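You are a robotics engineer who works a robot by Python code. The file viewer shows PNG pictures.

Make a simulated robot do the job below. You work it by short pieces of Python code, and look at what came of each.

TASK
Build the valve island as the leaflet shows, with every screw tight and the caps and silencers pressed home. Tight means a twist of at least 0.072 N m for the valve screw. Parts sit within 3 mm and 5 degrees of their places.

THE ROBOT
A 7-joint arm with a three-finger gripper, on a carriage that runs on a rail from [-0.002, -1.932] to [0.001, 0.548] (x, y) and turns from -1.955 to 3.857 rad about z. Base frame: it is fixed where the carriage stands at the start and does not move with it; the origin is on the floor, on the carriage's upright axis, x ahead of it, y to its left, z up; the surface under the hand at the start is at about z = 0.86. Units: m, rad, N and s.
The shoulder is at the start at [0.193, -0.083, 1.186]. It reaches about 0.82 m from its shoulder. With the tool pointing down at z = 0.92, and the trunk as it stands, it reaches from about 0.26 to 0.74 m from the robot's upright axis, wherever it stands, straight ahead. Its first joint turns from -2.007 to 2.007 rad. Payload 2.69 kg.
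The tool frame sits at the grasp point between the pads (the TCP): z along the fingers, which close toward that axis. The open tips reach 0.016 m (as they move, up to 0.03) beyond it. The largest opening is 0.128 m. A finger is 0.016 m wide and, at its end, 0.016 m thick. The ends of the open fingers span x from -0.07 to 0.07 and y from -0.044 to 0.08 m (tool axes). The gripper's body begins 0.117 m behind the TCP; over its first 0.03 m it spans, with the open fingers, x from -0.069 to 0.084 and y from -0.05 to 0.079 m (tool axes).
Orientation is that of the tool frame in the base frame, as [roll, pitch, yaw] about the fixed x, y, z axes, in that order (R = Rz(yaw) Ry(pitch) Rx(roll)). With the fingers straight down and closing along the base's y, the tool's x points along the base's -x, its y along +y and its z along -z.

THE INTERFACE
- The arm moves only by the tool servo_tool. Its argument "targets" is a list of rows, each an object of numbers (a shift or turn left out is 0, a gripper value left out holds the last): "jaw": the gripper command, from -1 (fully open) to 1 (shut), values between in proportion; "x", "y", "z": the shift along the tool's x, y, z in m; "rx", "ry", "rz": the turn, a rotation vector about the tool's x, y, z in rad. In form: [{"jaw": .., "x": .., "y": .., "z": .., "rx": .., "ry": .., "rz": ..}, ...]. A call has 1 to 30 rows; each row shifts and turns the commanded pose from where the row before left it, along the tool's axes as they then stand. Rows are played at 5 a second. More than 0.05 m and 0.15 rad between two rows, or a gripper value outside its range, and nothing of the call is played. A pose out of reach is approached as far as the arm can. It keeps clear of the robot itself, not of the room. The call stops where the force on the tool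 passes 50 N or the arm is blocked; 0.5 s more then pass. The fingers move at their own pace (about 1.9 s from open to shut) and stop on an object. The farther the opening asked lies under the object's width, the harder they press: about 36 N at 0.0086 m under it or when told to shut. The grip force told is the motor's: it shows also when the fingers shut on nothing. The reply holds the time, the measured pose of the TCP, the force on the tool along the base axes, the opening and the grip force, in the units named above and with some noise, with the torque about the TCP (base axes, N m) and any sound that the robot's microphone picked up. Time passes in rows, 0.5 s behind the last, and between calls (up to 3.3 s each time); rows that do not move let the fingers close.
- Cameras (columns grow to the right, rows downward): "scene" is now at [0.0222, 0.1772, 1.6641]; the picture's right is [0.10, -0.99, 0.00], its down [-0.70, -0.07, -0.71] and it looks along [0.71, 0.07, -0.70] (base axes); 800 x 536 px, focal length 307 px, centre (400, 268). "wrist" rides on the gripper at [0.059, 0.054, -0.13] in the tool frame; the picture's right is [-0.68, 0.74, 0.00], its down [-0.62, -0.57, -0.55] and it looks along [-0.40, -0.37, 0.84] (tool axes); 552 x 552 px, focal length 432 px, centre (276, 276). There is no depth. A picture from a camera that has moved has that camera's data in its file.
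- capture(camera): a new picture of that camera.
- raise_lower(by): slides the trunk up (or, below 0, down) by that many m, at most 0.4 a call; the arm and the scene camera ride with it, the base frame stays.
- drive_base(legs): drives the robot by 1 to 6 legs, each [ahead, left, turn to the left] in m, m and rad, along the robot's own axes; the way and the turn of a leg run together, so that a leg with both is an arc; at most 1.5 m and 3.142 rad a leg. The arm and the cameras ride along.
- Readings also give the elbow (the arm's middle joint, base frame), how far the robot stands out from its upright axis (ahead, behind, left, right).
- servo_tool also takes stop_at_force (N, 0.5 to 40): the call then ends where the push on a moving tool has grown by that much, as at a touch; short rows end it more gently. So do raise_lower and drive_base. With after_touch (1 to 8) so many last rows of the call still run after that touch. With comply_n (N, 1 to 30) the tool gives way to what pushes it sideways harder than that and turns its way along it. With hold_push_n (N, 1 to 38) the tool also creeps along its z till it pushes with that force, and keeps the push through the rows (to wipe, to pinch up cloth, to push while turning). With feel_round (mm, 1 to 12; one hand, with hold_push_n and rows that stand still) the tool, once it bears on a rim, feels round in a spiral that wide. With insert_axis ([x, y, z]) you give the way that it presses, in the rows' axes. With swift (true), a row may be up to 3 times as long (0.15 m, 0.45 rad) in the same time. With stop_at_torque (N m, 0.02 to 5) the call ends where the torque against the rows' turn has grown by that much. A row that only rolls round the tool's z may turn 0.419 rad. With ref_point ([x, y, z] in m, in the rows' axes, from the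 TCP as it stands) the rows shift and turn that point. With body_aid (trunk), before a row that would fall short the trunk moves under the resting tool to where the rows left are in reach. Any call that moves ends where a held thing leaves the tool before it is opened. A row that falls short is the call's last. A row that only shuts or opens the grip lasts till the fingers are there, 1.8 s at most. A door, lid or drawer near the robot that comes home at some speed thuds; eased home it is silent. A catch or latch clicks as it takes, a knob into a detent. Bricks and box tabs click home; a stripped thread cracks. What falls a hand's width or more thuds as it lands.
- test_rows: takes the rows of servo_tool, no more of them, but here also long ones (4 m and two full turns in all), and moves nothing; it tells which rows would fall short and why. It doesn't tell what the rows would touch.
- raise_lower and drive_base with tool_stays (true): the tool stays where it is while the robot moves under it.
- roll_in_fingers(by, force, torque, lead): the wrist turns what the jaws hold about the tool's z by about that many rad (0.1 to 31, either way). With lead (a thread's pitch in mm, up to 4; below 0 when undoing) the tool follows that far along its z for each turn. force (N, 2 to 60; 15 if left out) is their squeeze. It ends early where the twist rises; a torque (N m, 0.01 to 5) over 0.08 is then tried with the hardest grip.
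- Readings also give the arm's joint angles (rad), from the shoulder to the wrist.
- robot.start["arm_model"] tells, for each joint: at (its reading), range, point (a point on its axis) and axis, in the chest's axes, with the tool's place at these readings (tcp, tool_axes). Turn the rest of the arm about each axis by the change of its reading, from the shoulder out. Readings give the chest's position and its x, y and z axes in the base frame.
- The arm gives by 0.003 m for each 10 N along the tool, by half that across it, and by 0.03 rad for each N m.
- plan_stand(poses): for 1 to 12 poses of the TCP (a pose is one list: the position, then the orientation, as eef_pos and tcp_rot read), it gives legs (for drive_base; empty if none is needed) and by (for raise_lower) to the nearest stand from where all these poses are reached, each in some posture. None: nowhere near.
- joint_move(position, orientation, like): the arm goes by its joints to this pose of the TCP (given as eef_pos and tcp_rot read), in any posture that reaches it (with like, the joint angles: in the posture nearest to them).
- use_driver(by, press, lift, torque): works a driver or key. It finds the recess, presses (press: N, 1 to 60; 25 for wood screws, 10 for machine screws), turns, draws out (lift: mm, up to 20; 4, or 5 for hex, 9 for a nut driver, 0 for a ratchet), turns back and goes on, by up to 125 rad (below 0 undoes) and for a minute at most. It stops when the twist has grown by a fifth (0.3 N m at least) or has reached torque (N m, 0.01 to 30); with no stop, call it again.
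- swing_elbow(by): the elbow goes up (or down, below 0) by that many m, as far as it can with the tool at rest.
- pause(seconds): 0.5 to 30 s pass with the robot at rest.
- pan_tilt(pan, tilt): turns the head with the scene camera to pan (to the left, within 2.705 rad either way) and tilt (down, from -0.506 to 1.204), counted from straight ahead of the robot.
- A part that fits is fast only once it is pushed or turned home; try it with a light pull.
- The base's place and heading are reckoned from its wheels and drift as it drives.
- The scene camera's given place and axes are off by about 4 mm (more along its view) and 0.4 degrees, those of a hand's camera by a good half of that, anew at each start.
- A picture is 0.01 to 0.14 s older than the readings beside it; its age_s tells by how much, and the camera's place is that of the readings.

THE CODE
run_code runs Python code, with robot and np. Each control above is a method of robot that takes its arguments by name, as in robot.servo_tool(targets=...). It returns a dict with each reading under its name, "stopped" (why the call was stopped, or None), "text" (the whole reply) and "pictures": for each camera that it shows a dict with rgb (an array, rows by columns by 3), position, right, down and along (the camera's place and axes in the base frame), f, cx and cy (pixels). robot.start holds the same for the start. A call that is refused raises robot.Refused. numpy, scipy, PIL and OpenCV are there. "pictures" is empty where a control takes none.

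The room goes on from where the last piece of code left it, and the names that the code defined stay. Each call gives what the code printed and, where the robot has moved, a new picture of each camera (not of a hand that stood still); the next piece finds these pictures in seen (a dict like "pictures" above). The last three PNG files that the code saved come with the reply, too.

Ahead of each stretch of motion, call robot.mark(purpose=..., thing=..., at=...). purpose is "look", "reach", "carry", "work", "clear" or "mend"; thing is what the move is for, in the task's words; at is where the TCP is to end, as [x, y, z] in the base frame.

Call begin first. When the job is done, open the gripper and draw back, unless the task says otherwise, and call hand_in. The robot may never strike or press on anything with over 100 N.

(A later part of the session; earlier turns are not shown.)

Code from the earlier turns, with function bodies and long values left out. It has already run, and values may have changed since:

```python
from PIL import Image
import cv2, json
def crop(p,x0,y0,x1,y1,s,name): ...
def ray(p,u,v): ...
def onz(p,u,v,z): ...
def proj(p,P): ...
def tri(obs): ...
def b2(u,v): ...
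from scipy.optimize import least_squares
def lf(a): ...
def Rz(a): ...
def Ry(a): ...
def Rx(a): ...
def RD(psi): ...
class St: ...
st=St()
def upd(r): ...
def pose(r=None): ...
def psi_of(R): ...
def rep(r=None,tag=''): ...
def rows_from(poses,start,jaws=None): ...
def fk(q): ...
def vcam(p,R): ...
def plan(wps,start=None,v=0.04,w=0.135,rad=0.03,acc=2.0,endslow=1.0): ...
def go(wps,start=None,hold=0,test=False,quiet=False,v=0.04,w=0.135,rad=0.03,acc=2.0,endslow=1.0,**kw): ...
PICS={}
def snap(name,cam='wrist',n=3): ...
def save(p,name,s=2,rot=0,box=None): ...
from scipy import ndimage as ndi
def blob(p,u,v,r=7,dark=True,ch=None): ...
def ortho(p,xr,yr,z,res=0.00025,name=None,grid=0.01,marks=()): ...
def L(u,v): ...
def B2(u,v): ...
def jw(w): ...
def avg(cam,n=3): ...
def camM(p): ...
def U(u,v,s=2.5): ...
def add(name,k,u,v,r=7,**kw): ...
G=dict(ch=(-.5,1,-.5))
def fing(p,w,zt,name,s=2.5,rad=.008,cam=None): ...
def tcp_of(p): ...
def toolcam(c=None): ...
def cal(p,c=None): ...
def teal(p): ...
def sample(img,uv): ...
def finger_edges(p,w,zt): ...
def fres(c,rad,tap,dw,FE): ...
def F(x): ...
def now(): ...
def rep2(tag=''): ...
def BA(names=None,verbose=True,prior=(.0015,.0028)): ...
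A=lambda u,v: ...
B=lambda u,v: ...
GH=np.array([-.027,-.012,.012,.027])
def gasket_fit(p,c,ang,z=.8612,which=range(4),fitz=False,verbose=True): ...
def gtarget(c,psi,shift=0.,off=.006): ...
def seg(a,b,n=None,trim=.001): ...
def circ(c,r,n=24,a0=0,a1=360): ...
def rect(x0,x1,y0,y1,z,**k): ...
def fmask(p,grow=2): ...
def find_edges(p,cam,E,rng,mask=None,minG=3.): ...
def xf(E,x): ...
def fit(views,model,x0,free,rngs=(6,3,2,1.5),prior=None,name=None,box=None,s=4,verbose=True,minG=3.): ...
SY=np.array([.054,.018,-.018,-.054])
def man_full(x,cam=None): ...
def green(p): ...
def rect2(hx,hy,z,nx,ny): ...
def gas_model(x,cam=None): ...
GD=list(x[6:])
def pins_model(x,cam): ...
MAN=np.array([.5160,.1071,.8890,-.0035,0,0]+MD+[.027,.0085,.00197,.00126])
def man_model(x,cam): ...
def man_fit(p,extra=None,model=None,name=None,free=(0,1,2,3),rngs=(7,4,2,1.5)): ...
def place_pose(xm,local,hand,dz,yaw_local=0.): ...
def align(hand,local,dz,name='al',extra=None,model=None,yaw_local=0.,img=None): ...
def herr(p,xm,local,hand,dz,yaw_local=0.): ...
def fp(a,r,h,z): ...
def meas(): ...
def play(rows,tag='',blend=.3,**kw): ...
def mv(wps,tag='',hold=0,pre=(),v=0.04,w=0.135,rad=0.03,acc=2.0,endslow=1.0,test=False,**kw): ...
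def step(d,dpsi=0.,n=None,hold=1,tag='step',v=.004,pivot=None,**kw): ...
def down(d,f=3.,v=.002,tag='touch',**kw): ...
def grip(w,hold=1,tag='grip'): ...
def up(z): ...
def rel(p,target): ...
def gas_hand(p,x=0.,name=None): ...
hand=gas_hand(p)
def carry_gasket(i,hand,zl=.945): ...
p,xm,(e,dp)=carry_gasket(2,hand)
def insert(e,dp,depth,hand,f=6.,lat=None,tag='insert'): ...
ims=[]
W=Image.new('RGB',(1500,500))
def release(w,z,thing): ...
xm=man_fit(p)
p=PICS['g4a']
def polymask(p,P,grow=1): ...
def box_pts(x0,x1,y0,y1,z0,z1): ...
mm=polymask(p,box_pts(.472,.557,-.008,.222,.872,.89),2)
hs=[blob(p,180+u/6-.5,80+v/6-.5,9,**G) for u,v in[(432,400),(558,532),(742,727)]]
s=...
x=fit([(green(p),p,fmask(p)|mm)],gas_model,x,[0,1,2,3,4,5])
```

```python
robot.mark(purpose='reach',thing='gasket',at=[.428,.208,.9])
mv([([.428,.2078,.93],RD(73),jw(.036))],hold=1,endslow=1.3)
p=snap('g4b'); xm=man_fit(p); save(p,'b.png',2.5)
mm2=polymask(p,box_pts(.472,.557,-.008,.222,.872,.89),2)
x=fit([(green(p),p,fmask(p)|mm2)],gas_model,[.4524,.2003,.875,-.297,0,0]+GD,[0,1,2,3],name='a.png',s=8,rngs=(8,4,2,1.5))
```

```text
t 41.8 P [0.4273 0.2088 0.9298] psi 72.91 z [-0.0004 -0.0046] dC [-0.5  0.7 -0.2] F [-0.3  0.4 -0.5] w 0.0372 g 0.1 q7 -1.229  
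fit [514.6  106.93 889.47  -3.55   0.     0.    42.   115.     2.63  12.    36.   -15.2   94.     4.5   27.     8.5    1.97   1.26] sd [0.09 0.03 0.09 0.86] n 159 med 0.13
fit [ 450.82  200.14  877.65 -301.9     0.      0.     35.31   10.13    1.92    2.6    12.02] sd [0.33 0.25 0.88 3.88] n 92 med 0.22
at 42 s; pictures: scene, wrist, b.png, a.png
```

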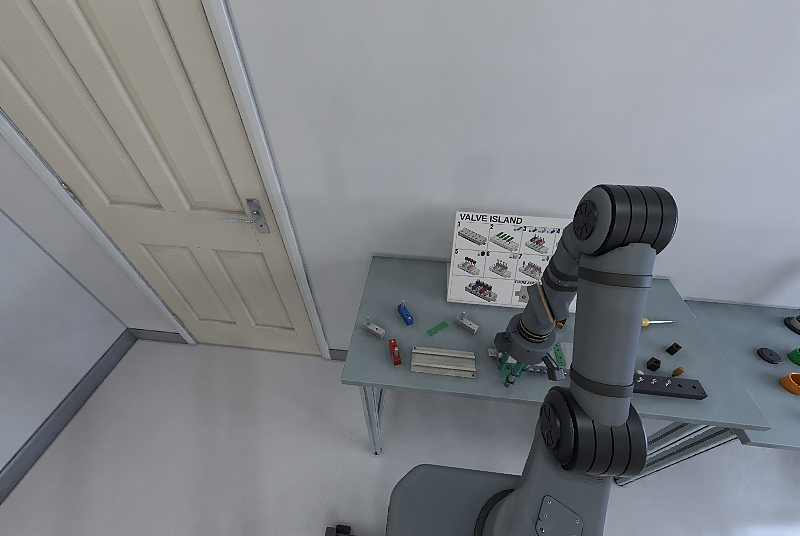

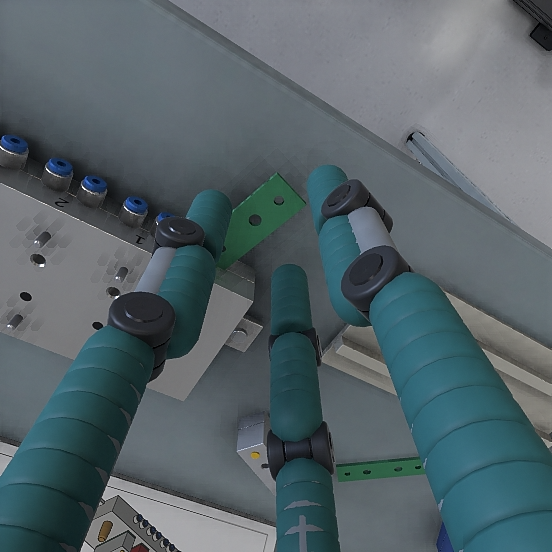

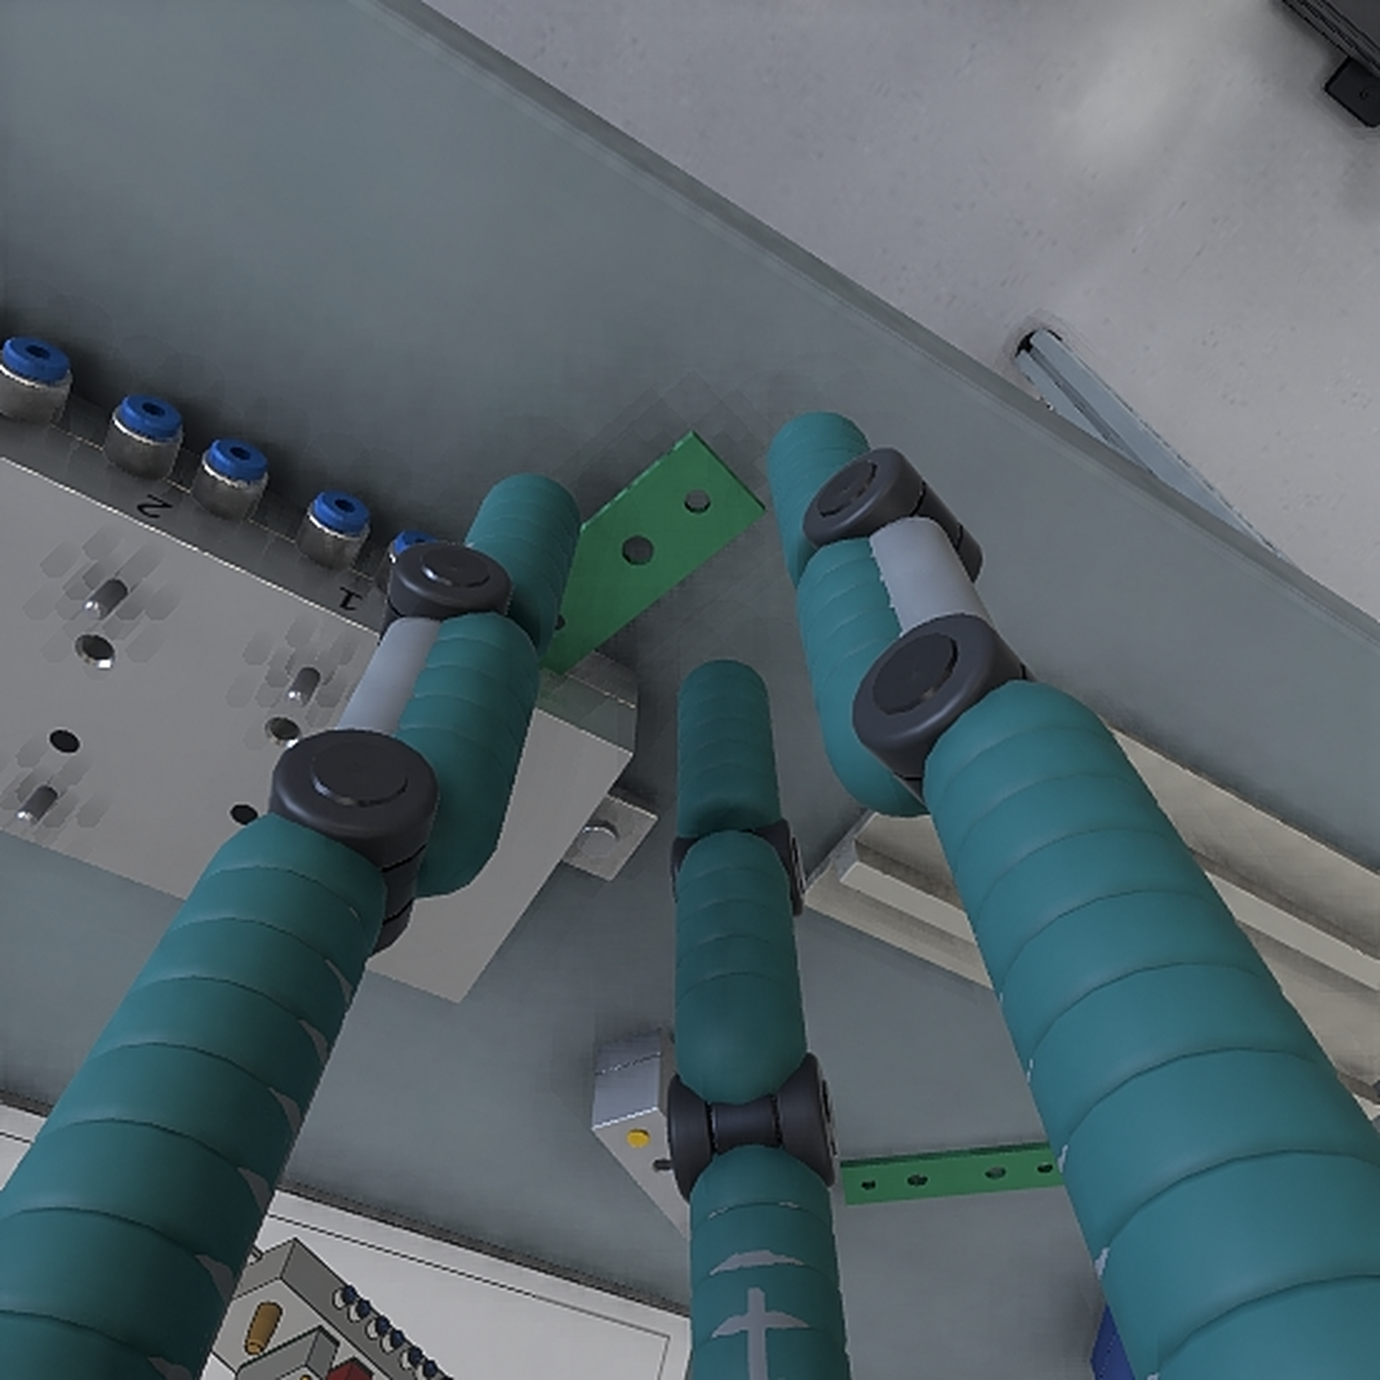

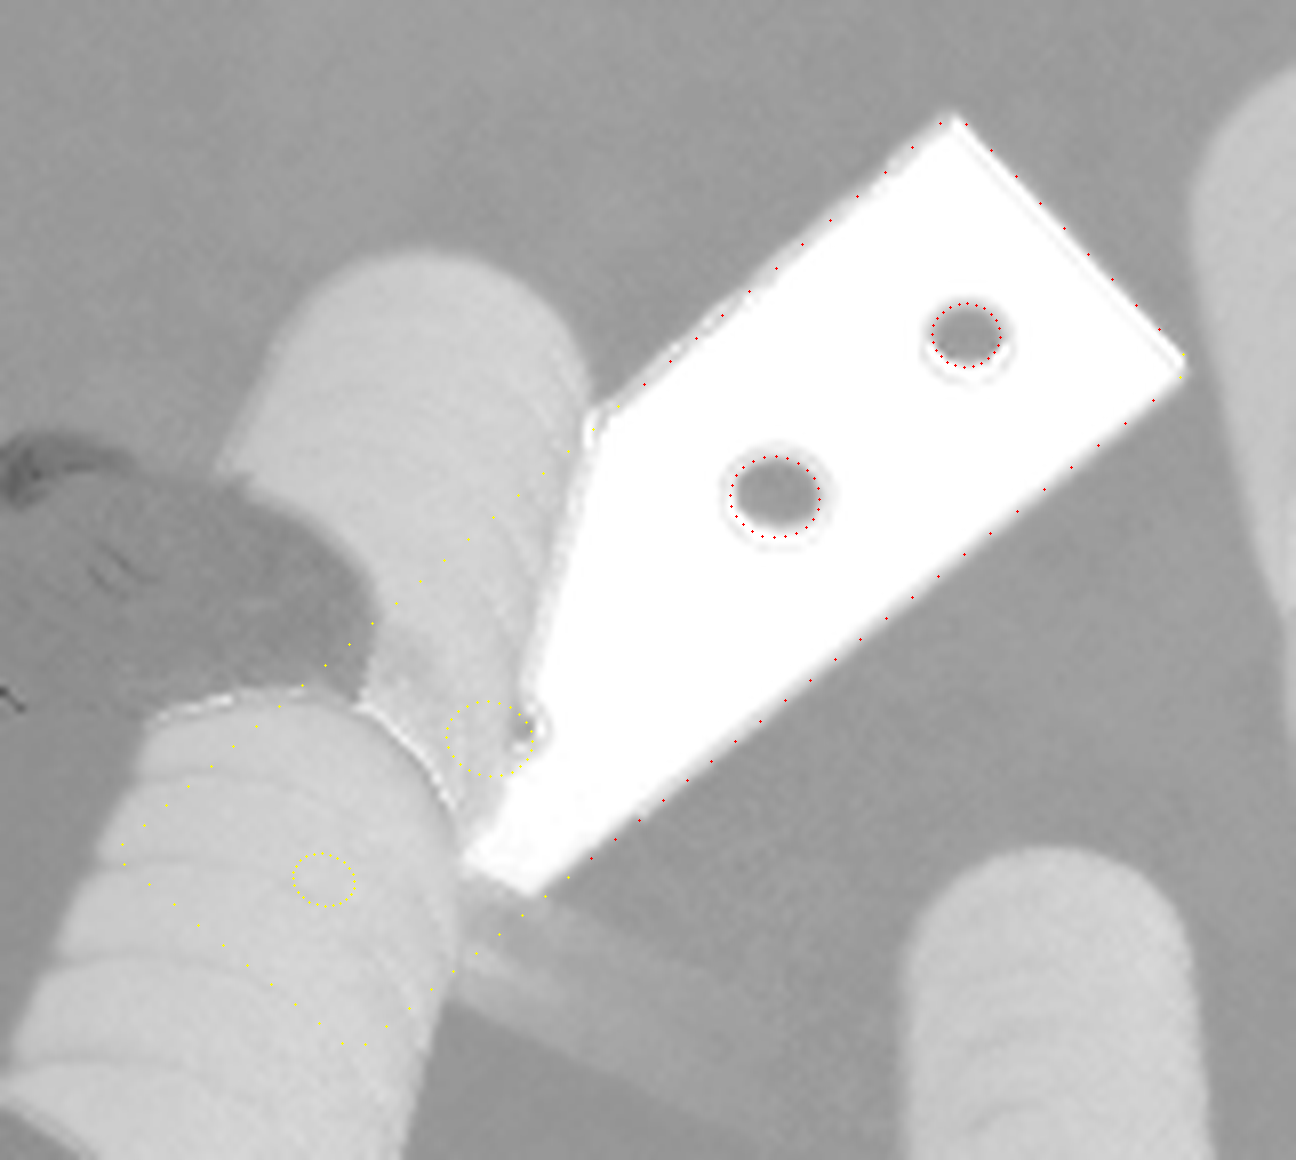

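```python
def regist(p,xm):
    q=dict(p); Rm=Rz(np.degrees(MAN[3]-xm[3])); q['position']=Rm@(p['position']-xm[:3])+MAN[:3]
    for k in('right','down','along'): q[k]=Rm@p[k]
    return q
pa,pb=PICS['g4a'],PICS['g4b']; qa,qb=regist(pa,man_fit(pa)),regist(pb,man_fit(pb))
x=fit([(green(pa),qa,fmask(pa)|mm),(green(pb),qb,fmask(pb)|mm2)],gas_model,[.4524,.2003,.875,-.297,0,0]+GD,[0,1,2,3,4,5],name='a.png',s=5)
for s_ in(-.035,-.027,-.015,0,.02): print(s_,xf(np.array([[s_,0,0,0,0,1.]]),x)[0,:3])
for i,(ua,ub) in enumerate([((180+432/6,80+400/6),U(697,501)),((180+558/6,80+532/6),U(637,550))]):
    print(tri([(qa,*blob(pa,ua[0]-.5,ua[1]-.5,9,**G)[:2]),(qb,*blob(pb,*ub,9,**G)[:2])]))
print(tcp_of(qb)[0],st.C[0]); xg4=x
```

```text
fit [515.26 106.46 889.34  -4.98   0.     0.    42.   115.     2.63  12.    36.   -15.2   94.     4.5   27.     8.5    1.97   1.26] sd [0.05 0.06 0.08 0.7 ] n 161 med 0.11
fit [514.6  106.93 889.47  -3.55   0.     0.    42.   115.     2.63  12.    36.   -15.2   94.     4.5   27.     8.5    1.97   1.26] sd [0.09 0.03 0.09 0.86] n 159 med 0.13
fit [ 452.39  200.89  875.38 -295.67   -8.69   21.33   35.31   10.13    1.92    2.6    12.02] sd [ 0.04  0.04  0.14  2.29 12.29  7.3 ] n 222 med 0.22
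-0.035 [0.4189 0.2111 0.876 ]
-0.027 [0.4266 0.2088 0.8759]
-0.015 [0.438  0.2053 0.8757]
0 [0.4524 0.2009 0.8754]
0.02 [0.4715 0.1951 0.875 ]
(array([0.4266, 0.2087, 0.8762]), [0.0, 0.0])
(array([0.4409, 0.2042, 0.8756]), [3e-05, 3e-05])
[0.4279 0.2082 0.93  ] [0.4278 0.2081 0.9299]
at 42 s; pictures: a.png
```

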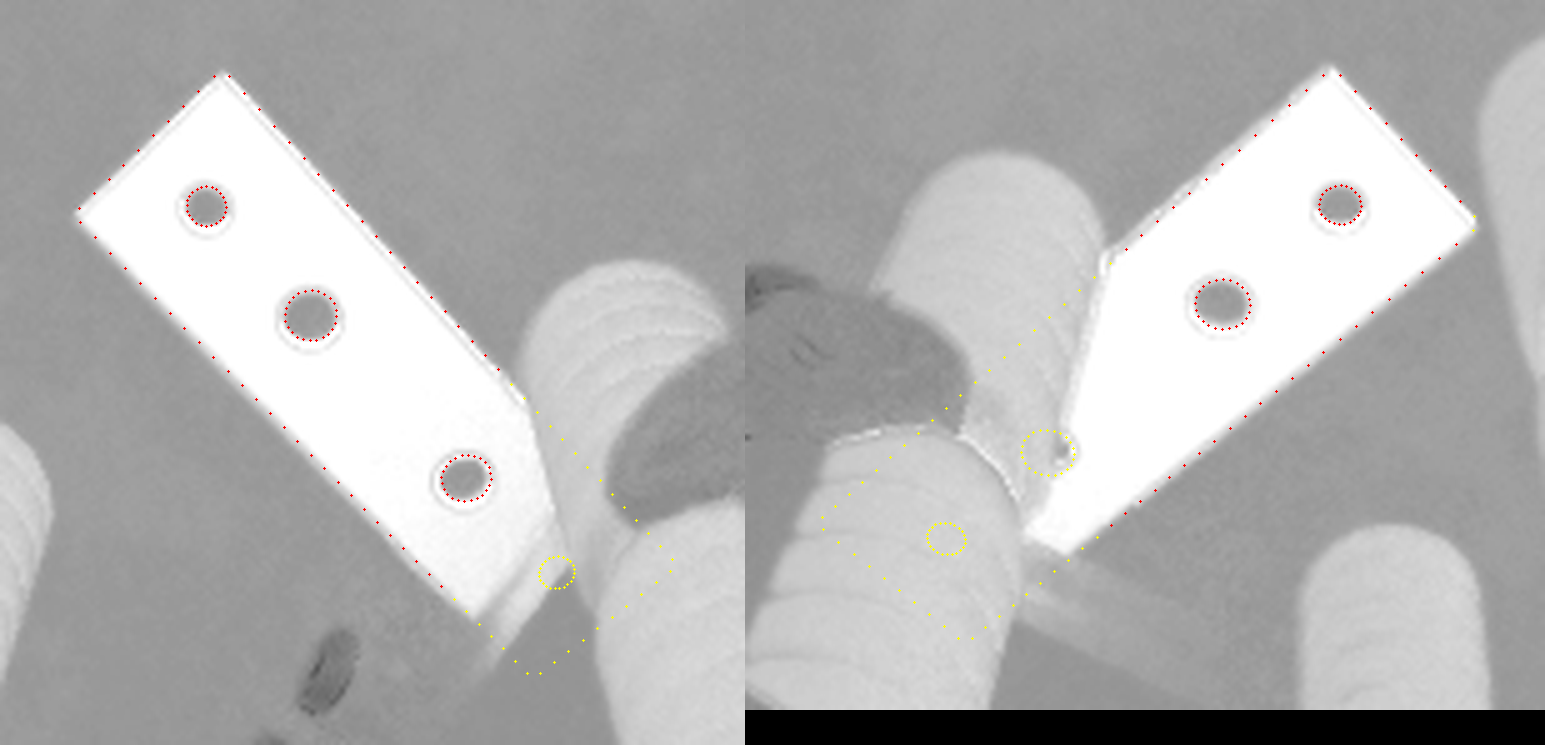

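```python
r=mv([([.428,.2083,.902],RD(73))],v=.02,hold=1,endslow=1.5)
p=snap('g4c'); save(p,'a.png',5,0,(150,120,400,360))
grip(.016,hold=2)
p=snap('g4d'); save(p,'b.png',5,0,(150,120,400,360))
```

```text
t 43.0 P [0.4278 0.2077 0.9025] psi 72.74 z [-0.0015 -0.0014] dC [-0.1 -0.4  0.4] F [-0.6  0.2  0.9] w 0.0372 g 0.0 q7 -1.126  
grip t 48.6 P [0.428  0.2089 0.9028] psi 72.97 z [ 0.0021 -0.0012] dC [0.1 0.8 0.6] F [1.39 1.47 2.12] w 0.0239 g 27.4 q7 -1.134
at 51 s; pictures: scene, wrist, a.png, b.png
```

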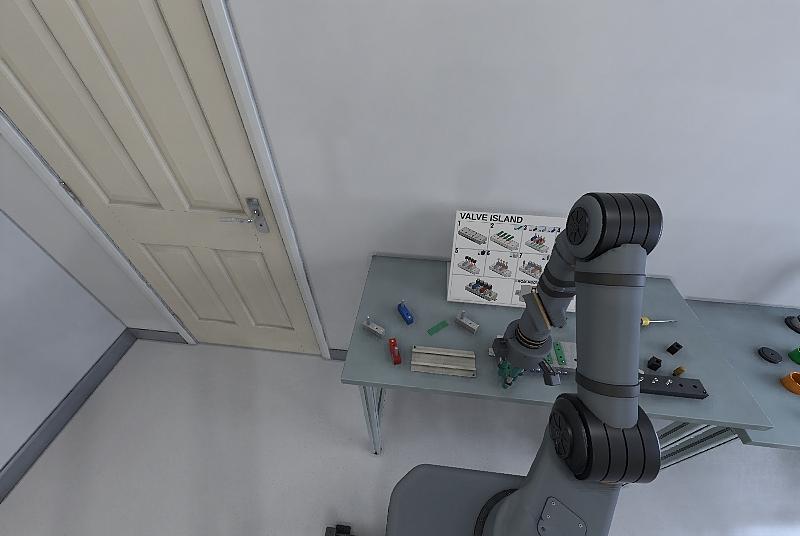

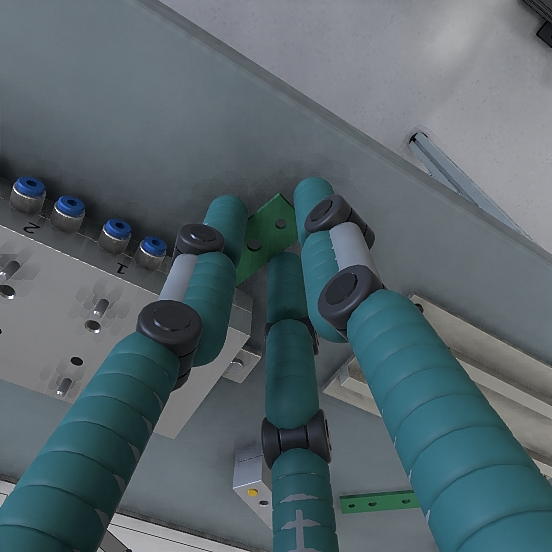

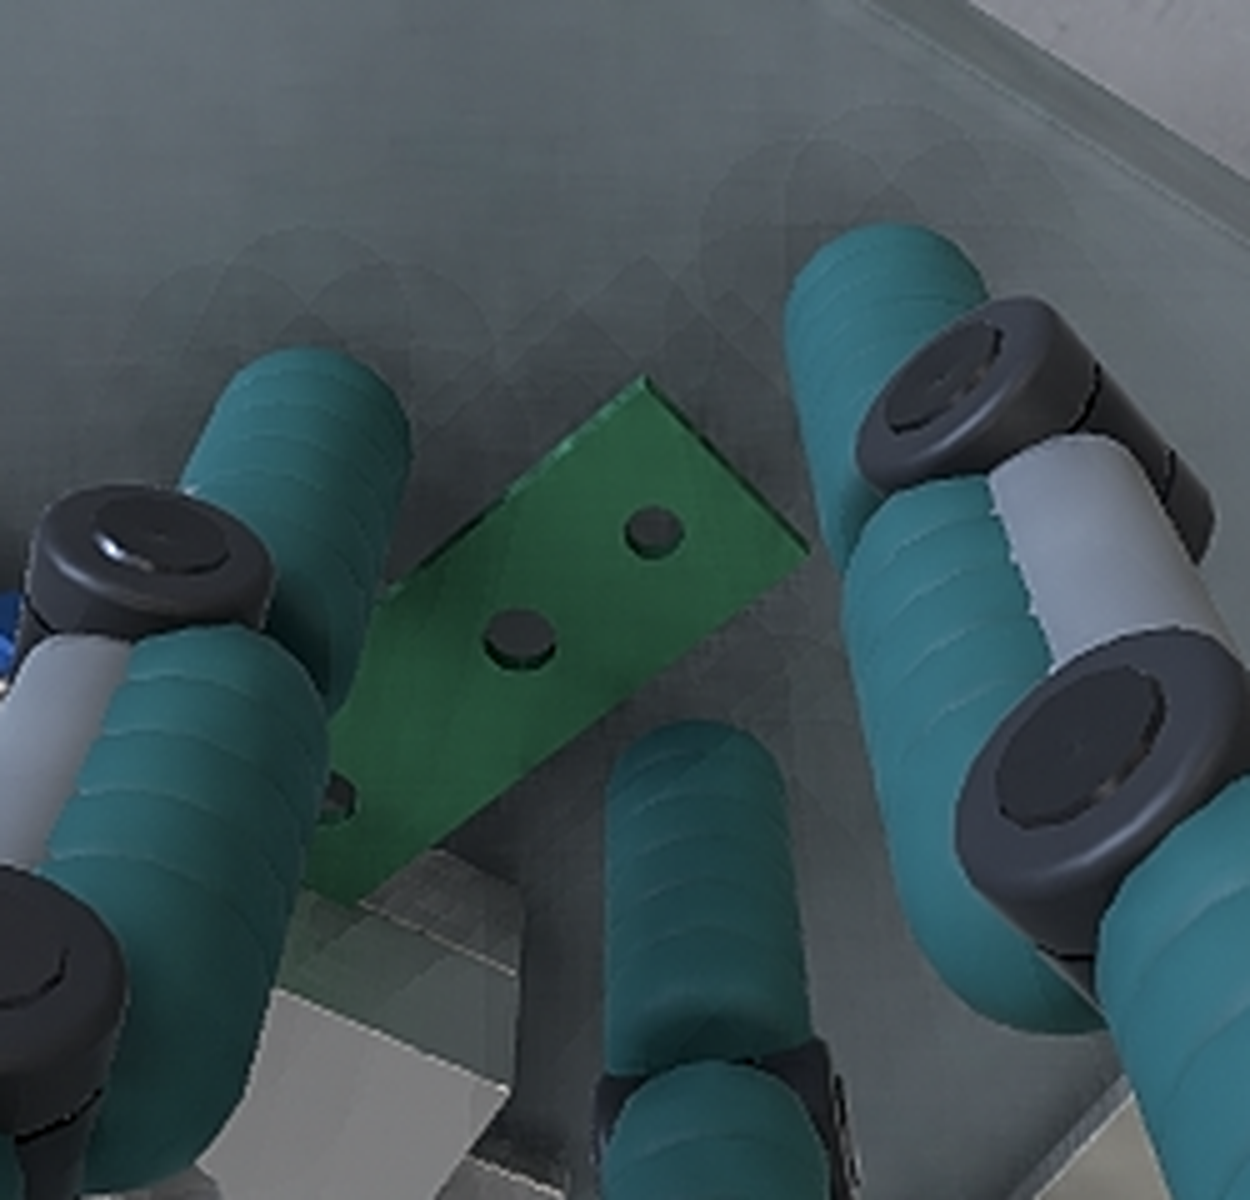

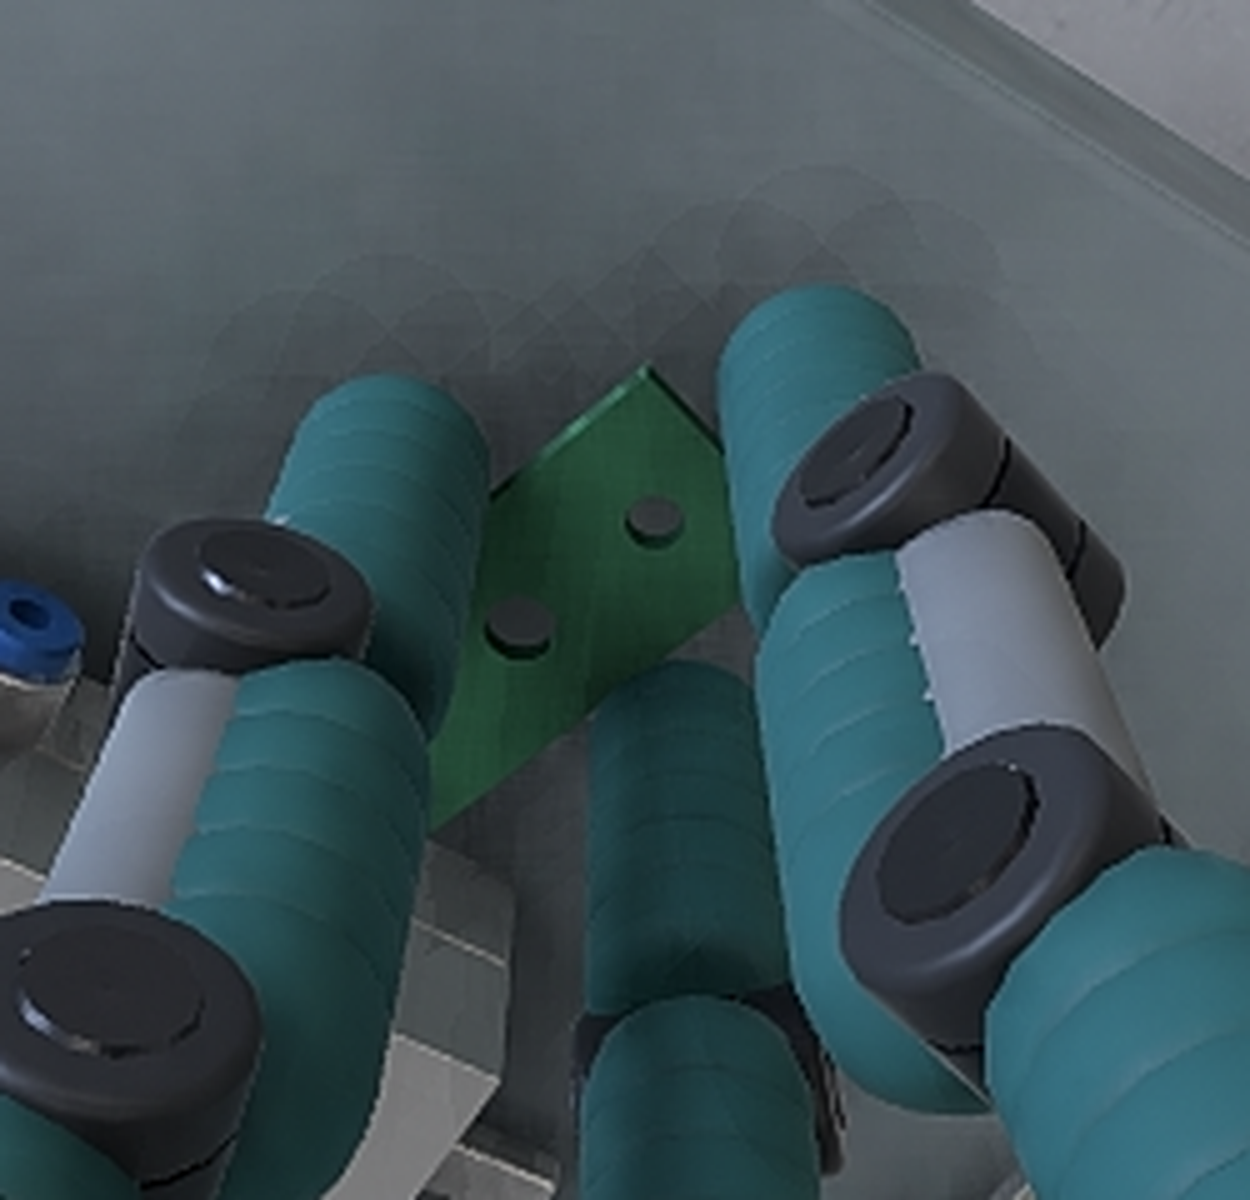

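```python
robot.mark(purpose='work',thing='gasket',at=[.404,.212,.902])
r=step([-.024,.004,0],v=.003,hold=0,stop_at_force=20.); print(r['text'][-400:])
p=snap('g4e'); save(p,'b.png',5,0,(150,120,400,360))
```

```text
step t 53.0 P [0.4272 0.209  0.9028] psi 73.08 z [0.0135 0.0014] dC [0.1 0.7 0.7] F [2.9 0.9 7. ] w 0.024 g 28.4 q7 -1.14 STOP: stopped in row 6: the force on the tool changed by as much as was asked; the commanded pose now lies on the row's line, as far along as the tool got 
 0.174]
robot x, y, heading: [-0.0003, 0.2773, 0.006]
stands out: [0.487, 0.219, 0.48, 2.421]
chest position: [-0.0002, 0.2775, 1.2038]
chest axes: [[1.0, 0.0032, -0.0002], [-0.0032, 1.0, 0.0001], [0.0002, -0.0001, 1.0]]
head pan, tilt: [0.103, 0.777]
stopped in row 6: the force on the tool changed by as much as was asked; the commanded pose now lies on the row's line, as far along as the tool got
at 55 s; pictures: scene, wrist, b.png
```

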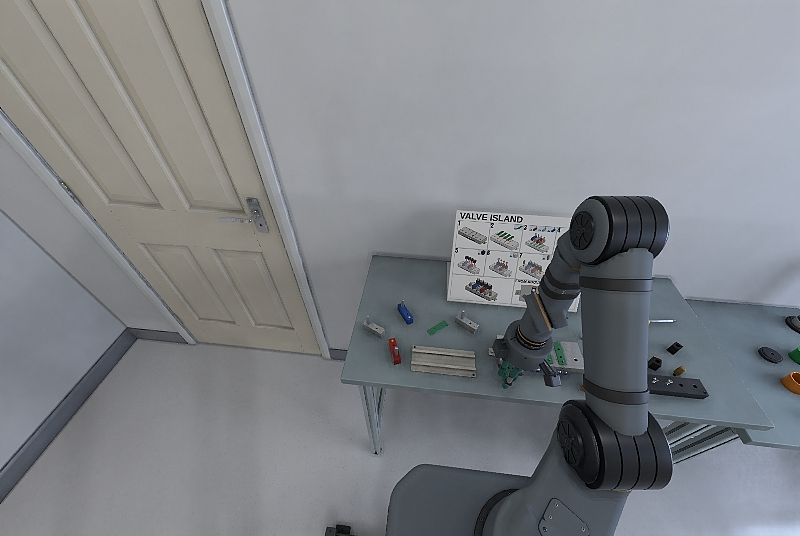

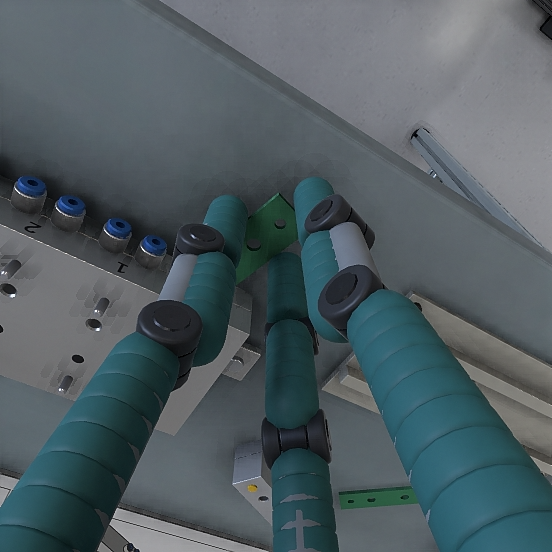

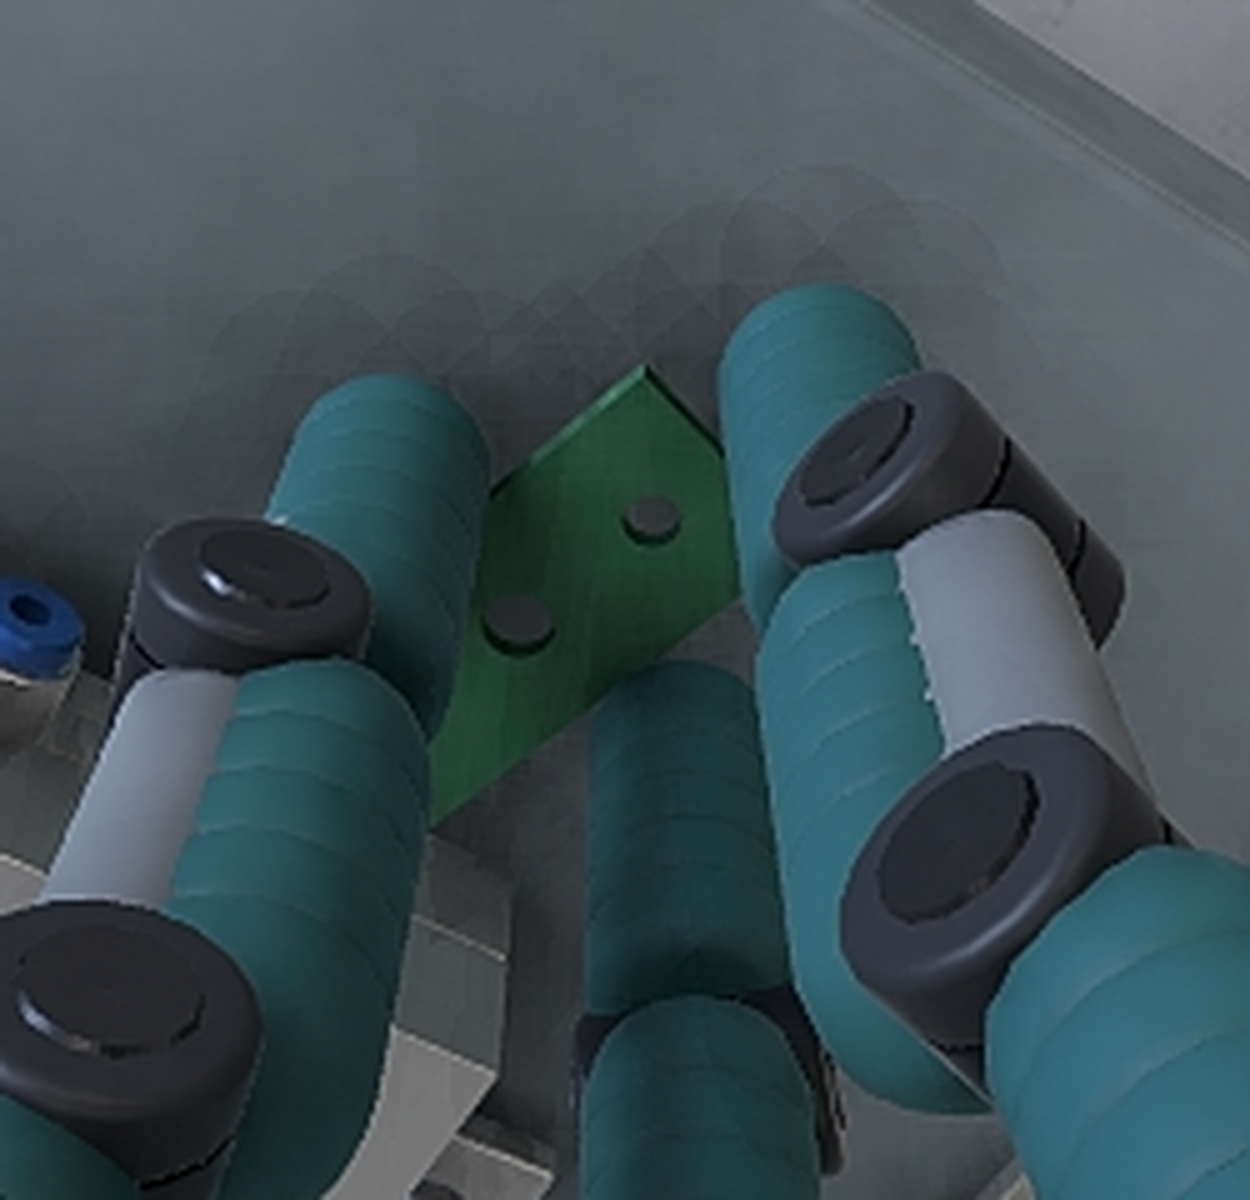

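```python
robot.mark(purpose='work',thing='gasket',at=[.41,.209,.903])
def swivel(seq,piv,f=32.):
    p0,R0_=st.C; poses=[]; a0,d0=0.,np.zeros(3)
    for a,d,n in seq:
        d=np.array(d,float)
        for i in range(n):
            u=(i+1)/n; aa=a0+(a-a0)*u; dd=d0+(d-d0)*u
            poses.append((piv+Rz(aa)@(p0-piv)+dd,Rz(aa)@R0_))
        a0,d0=a,d
    return play(rows_from(poses,st.C),'swivel',stop_at_force=f)
r=swivel([(0,[-.008,.001,.0012],3),(-9,[-.011,.0015,.0012],5),(6,[-.014,.002,.0012],7),(0,[-.016,.002,.0012],3)],np.array([.4795,.1925,0]))
print(r['torque'])
p=snap('g4f'); save(p,'b.png',5,0,(150,120,400,360))
```

```text
swivel t 59.6 P [0.4201 0.2099 0.9047] psi 73.43 z [0.031  0.0065] dC [ 8.9 -0.4  1.4] F [17.1 -0.5  2.9] w 0.0243 g 30.0 q7 -1.117  
[0.04, -0.6, -0.02]
at 62 s; pictures: scene, wrist, b.png
```

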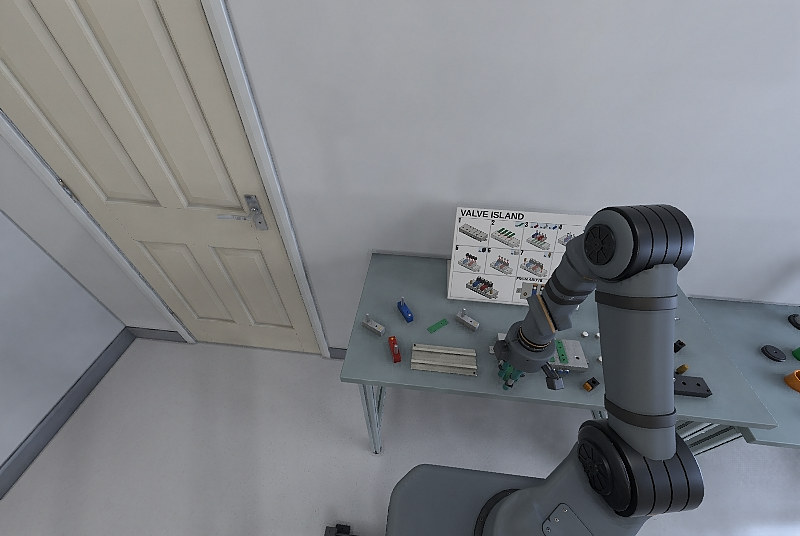

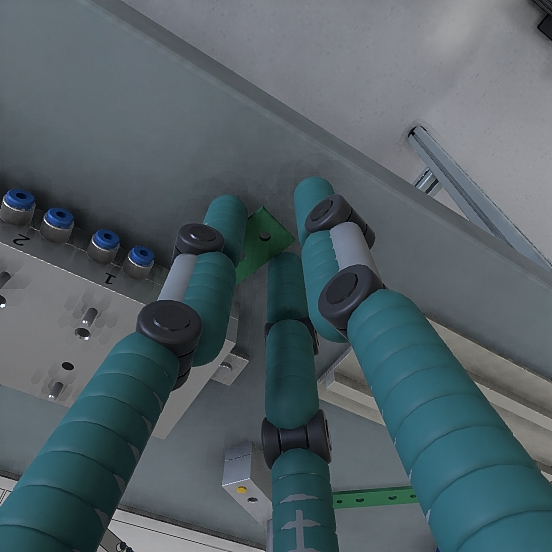

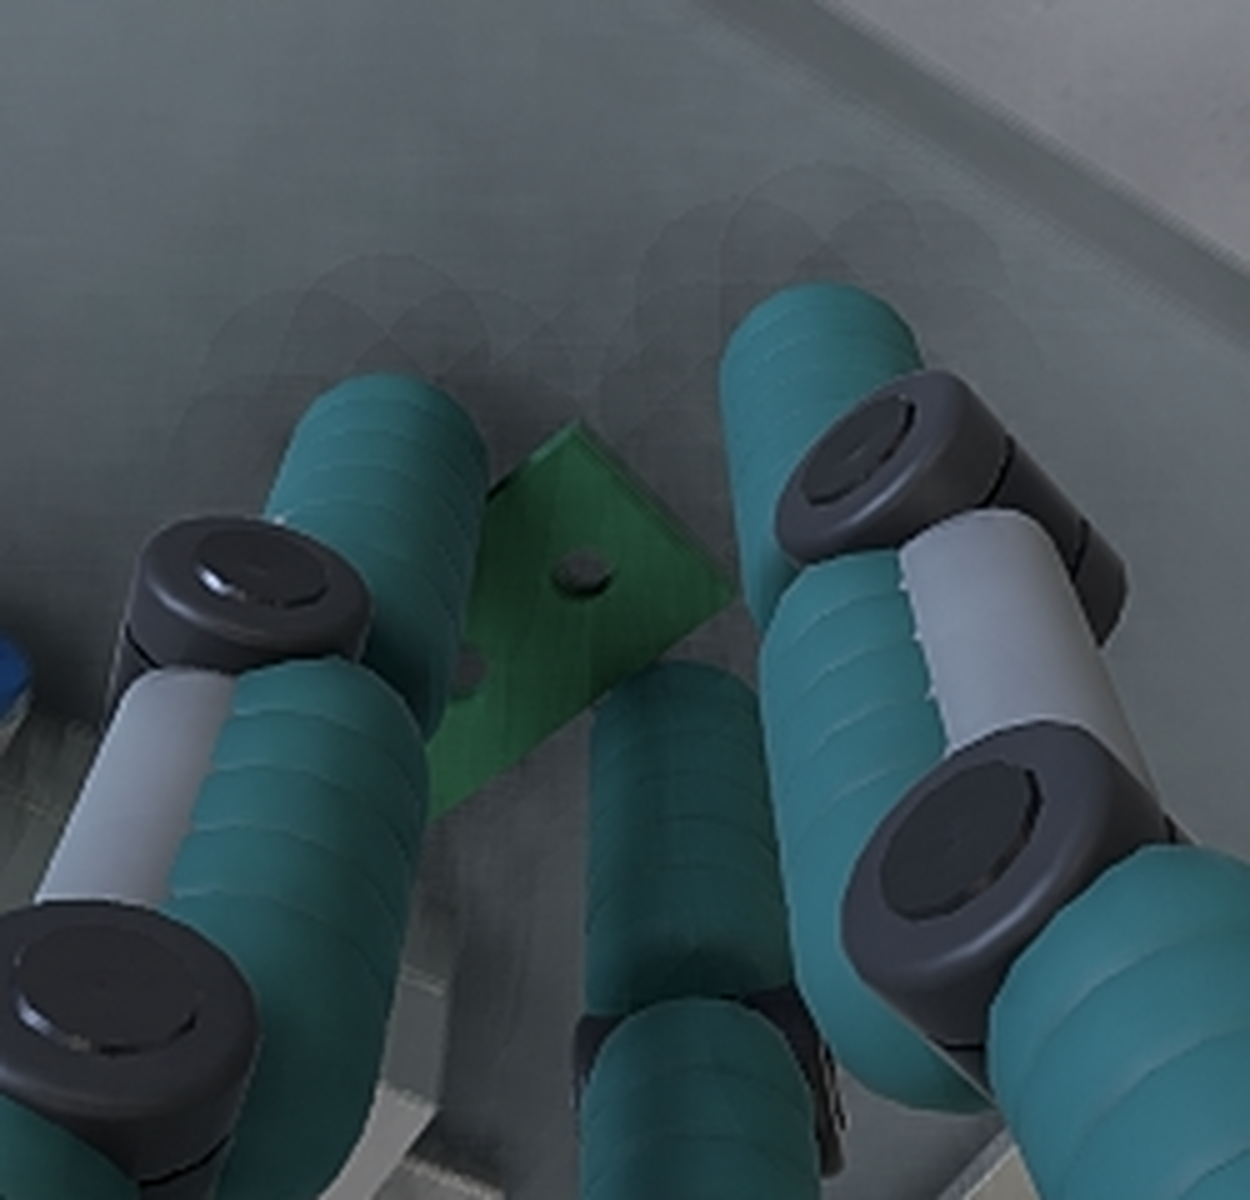

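```python
r=step([.008,0,0],v=.004,hold=2); print(r['text'])
p=snap('g4g'); xm=man_fit(p); q=regist(p,xm); m3=polymask(q,box_pts(.472,.557,-.008,.222,.872,.89),2)
x=fit([(green(p),q,fmask(p)|m3)],gas_model,xg4,[0,1,3],name='a.png',s=8,rngs=(10,6,3,1.5)); print(tcp_of(q)[0])
save(p,'b.png',2.5)
```

```text
step t 64.6 P [0.4176 0.2099 0.9045] psi 73.14 z [0.003  0.0074] dC [-1.5 -0.4  1.1] F [1.07 2.86 3.89] w 0.0236 g 28.0 q7 -1.162  
clock: 64.6
eef_pos: [0.4169, 0.2101, 0.9042]
tcp_rot: [-3.14, 0.008, -1.864]
wrist_force: [0.3, 3.7, 8.6]
mean force: [1.07, 2.86, 3.89]
torque: [0.07, 0.01, 0.08]
gripper_width: 0.0236
grasp_force: 28.0
joint angles: [0.881, -1.075, 0.595, 2.386, -0.009, 0.182, -1.162]
elbow: [0.3454, 0.1948, 1.4117]
joints allow a turn about the tool's z of: [4.712, -1.92]
trunk travel left (down, up): [-0.809, 0.181]
robot x, y, heading: [-0.0003, 0.2773, 0.006]
stands out: [0.479, 0.219, 0.48, 2.421]
chest position: [0.0, 0.2791, 1.1907]
chest axes: [[1.0, 0.0031, 0.0004], [-0.0031, 1.0, -0.0006], [-0.0004, 0.0006, 1.0]]
head pan, tilt: [0.103, 0.777]
fit [514.78 105.57 889.61  -5.07   0.     0.    42.   115.     2.63  12.    36.   -15.2   94.     4.5   27.     8.5    1.97   1.26] sd [0.17 0.03 0.12 1.13] n 129 med 0.14
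fit [ 451.42  201.29  875.38 -283.65   -8.69   21.33   35.31   10.13    1.92    2.6    12.02] sd [0.07 0.16 7.12] n 42 med 0.18
[0.4187 0.2109 0.905 ]
at 67 s; pictures: scene, wrist, a.png, b.png
```

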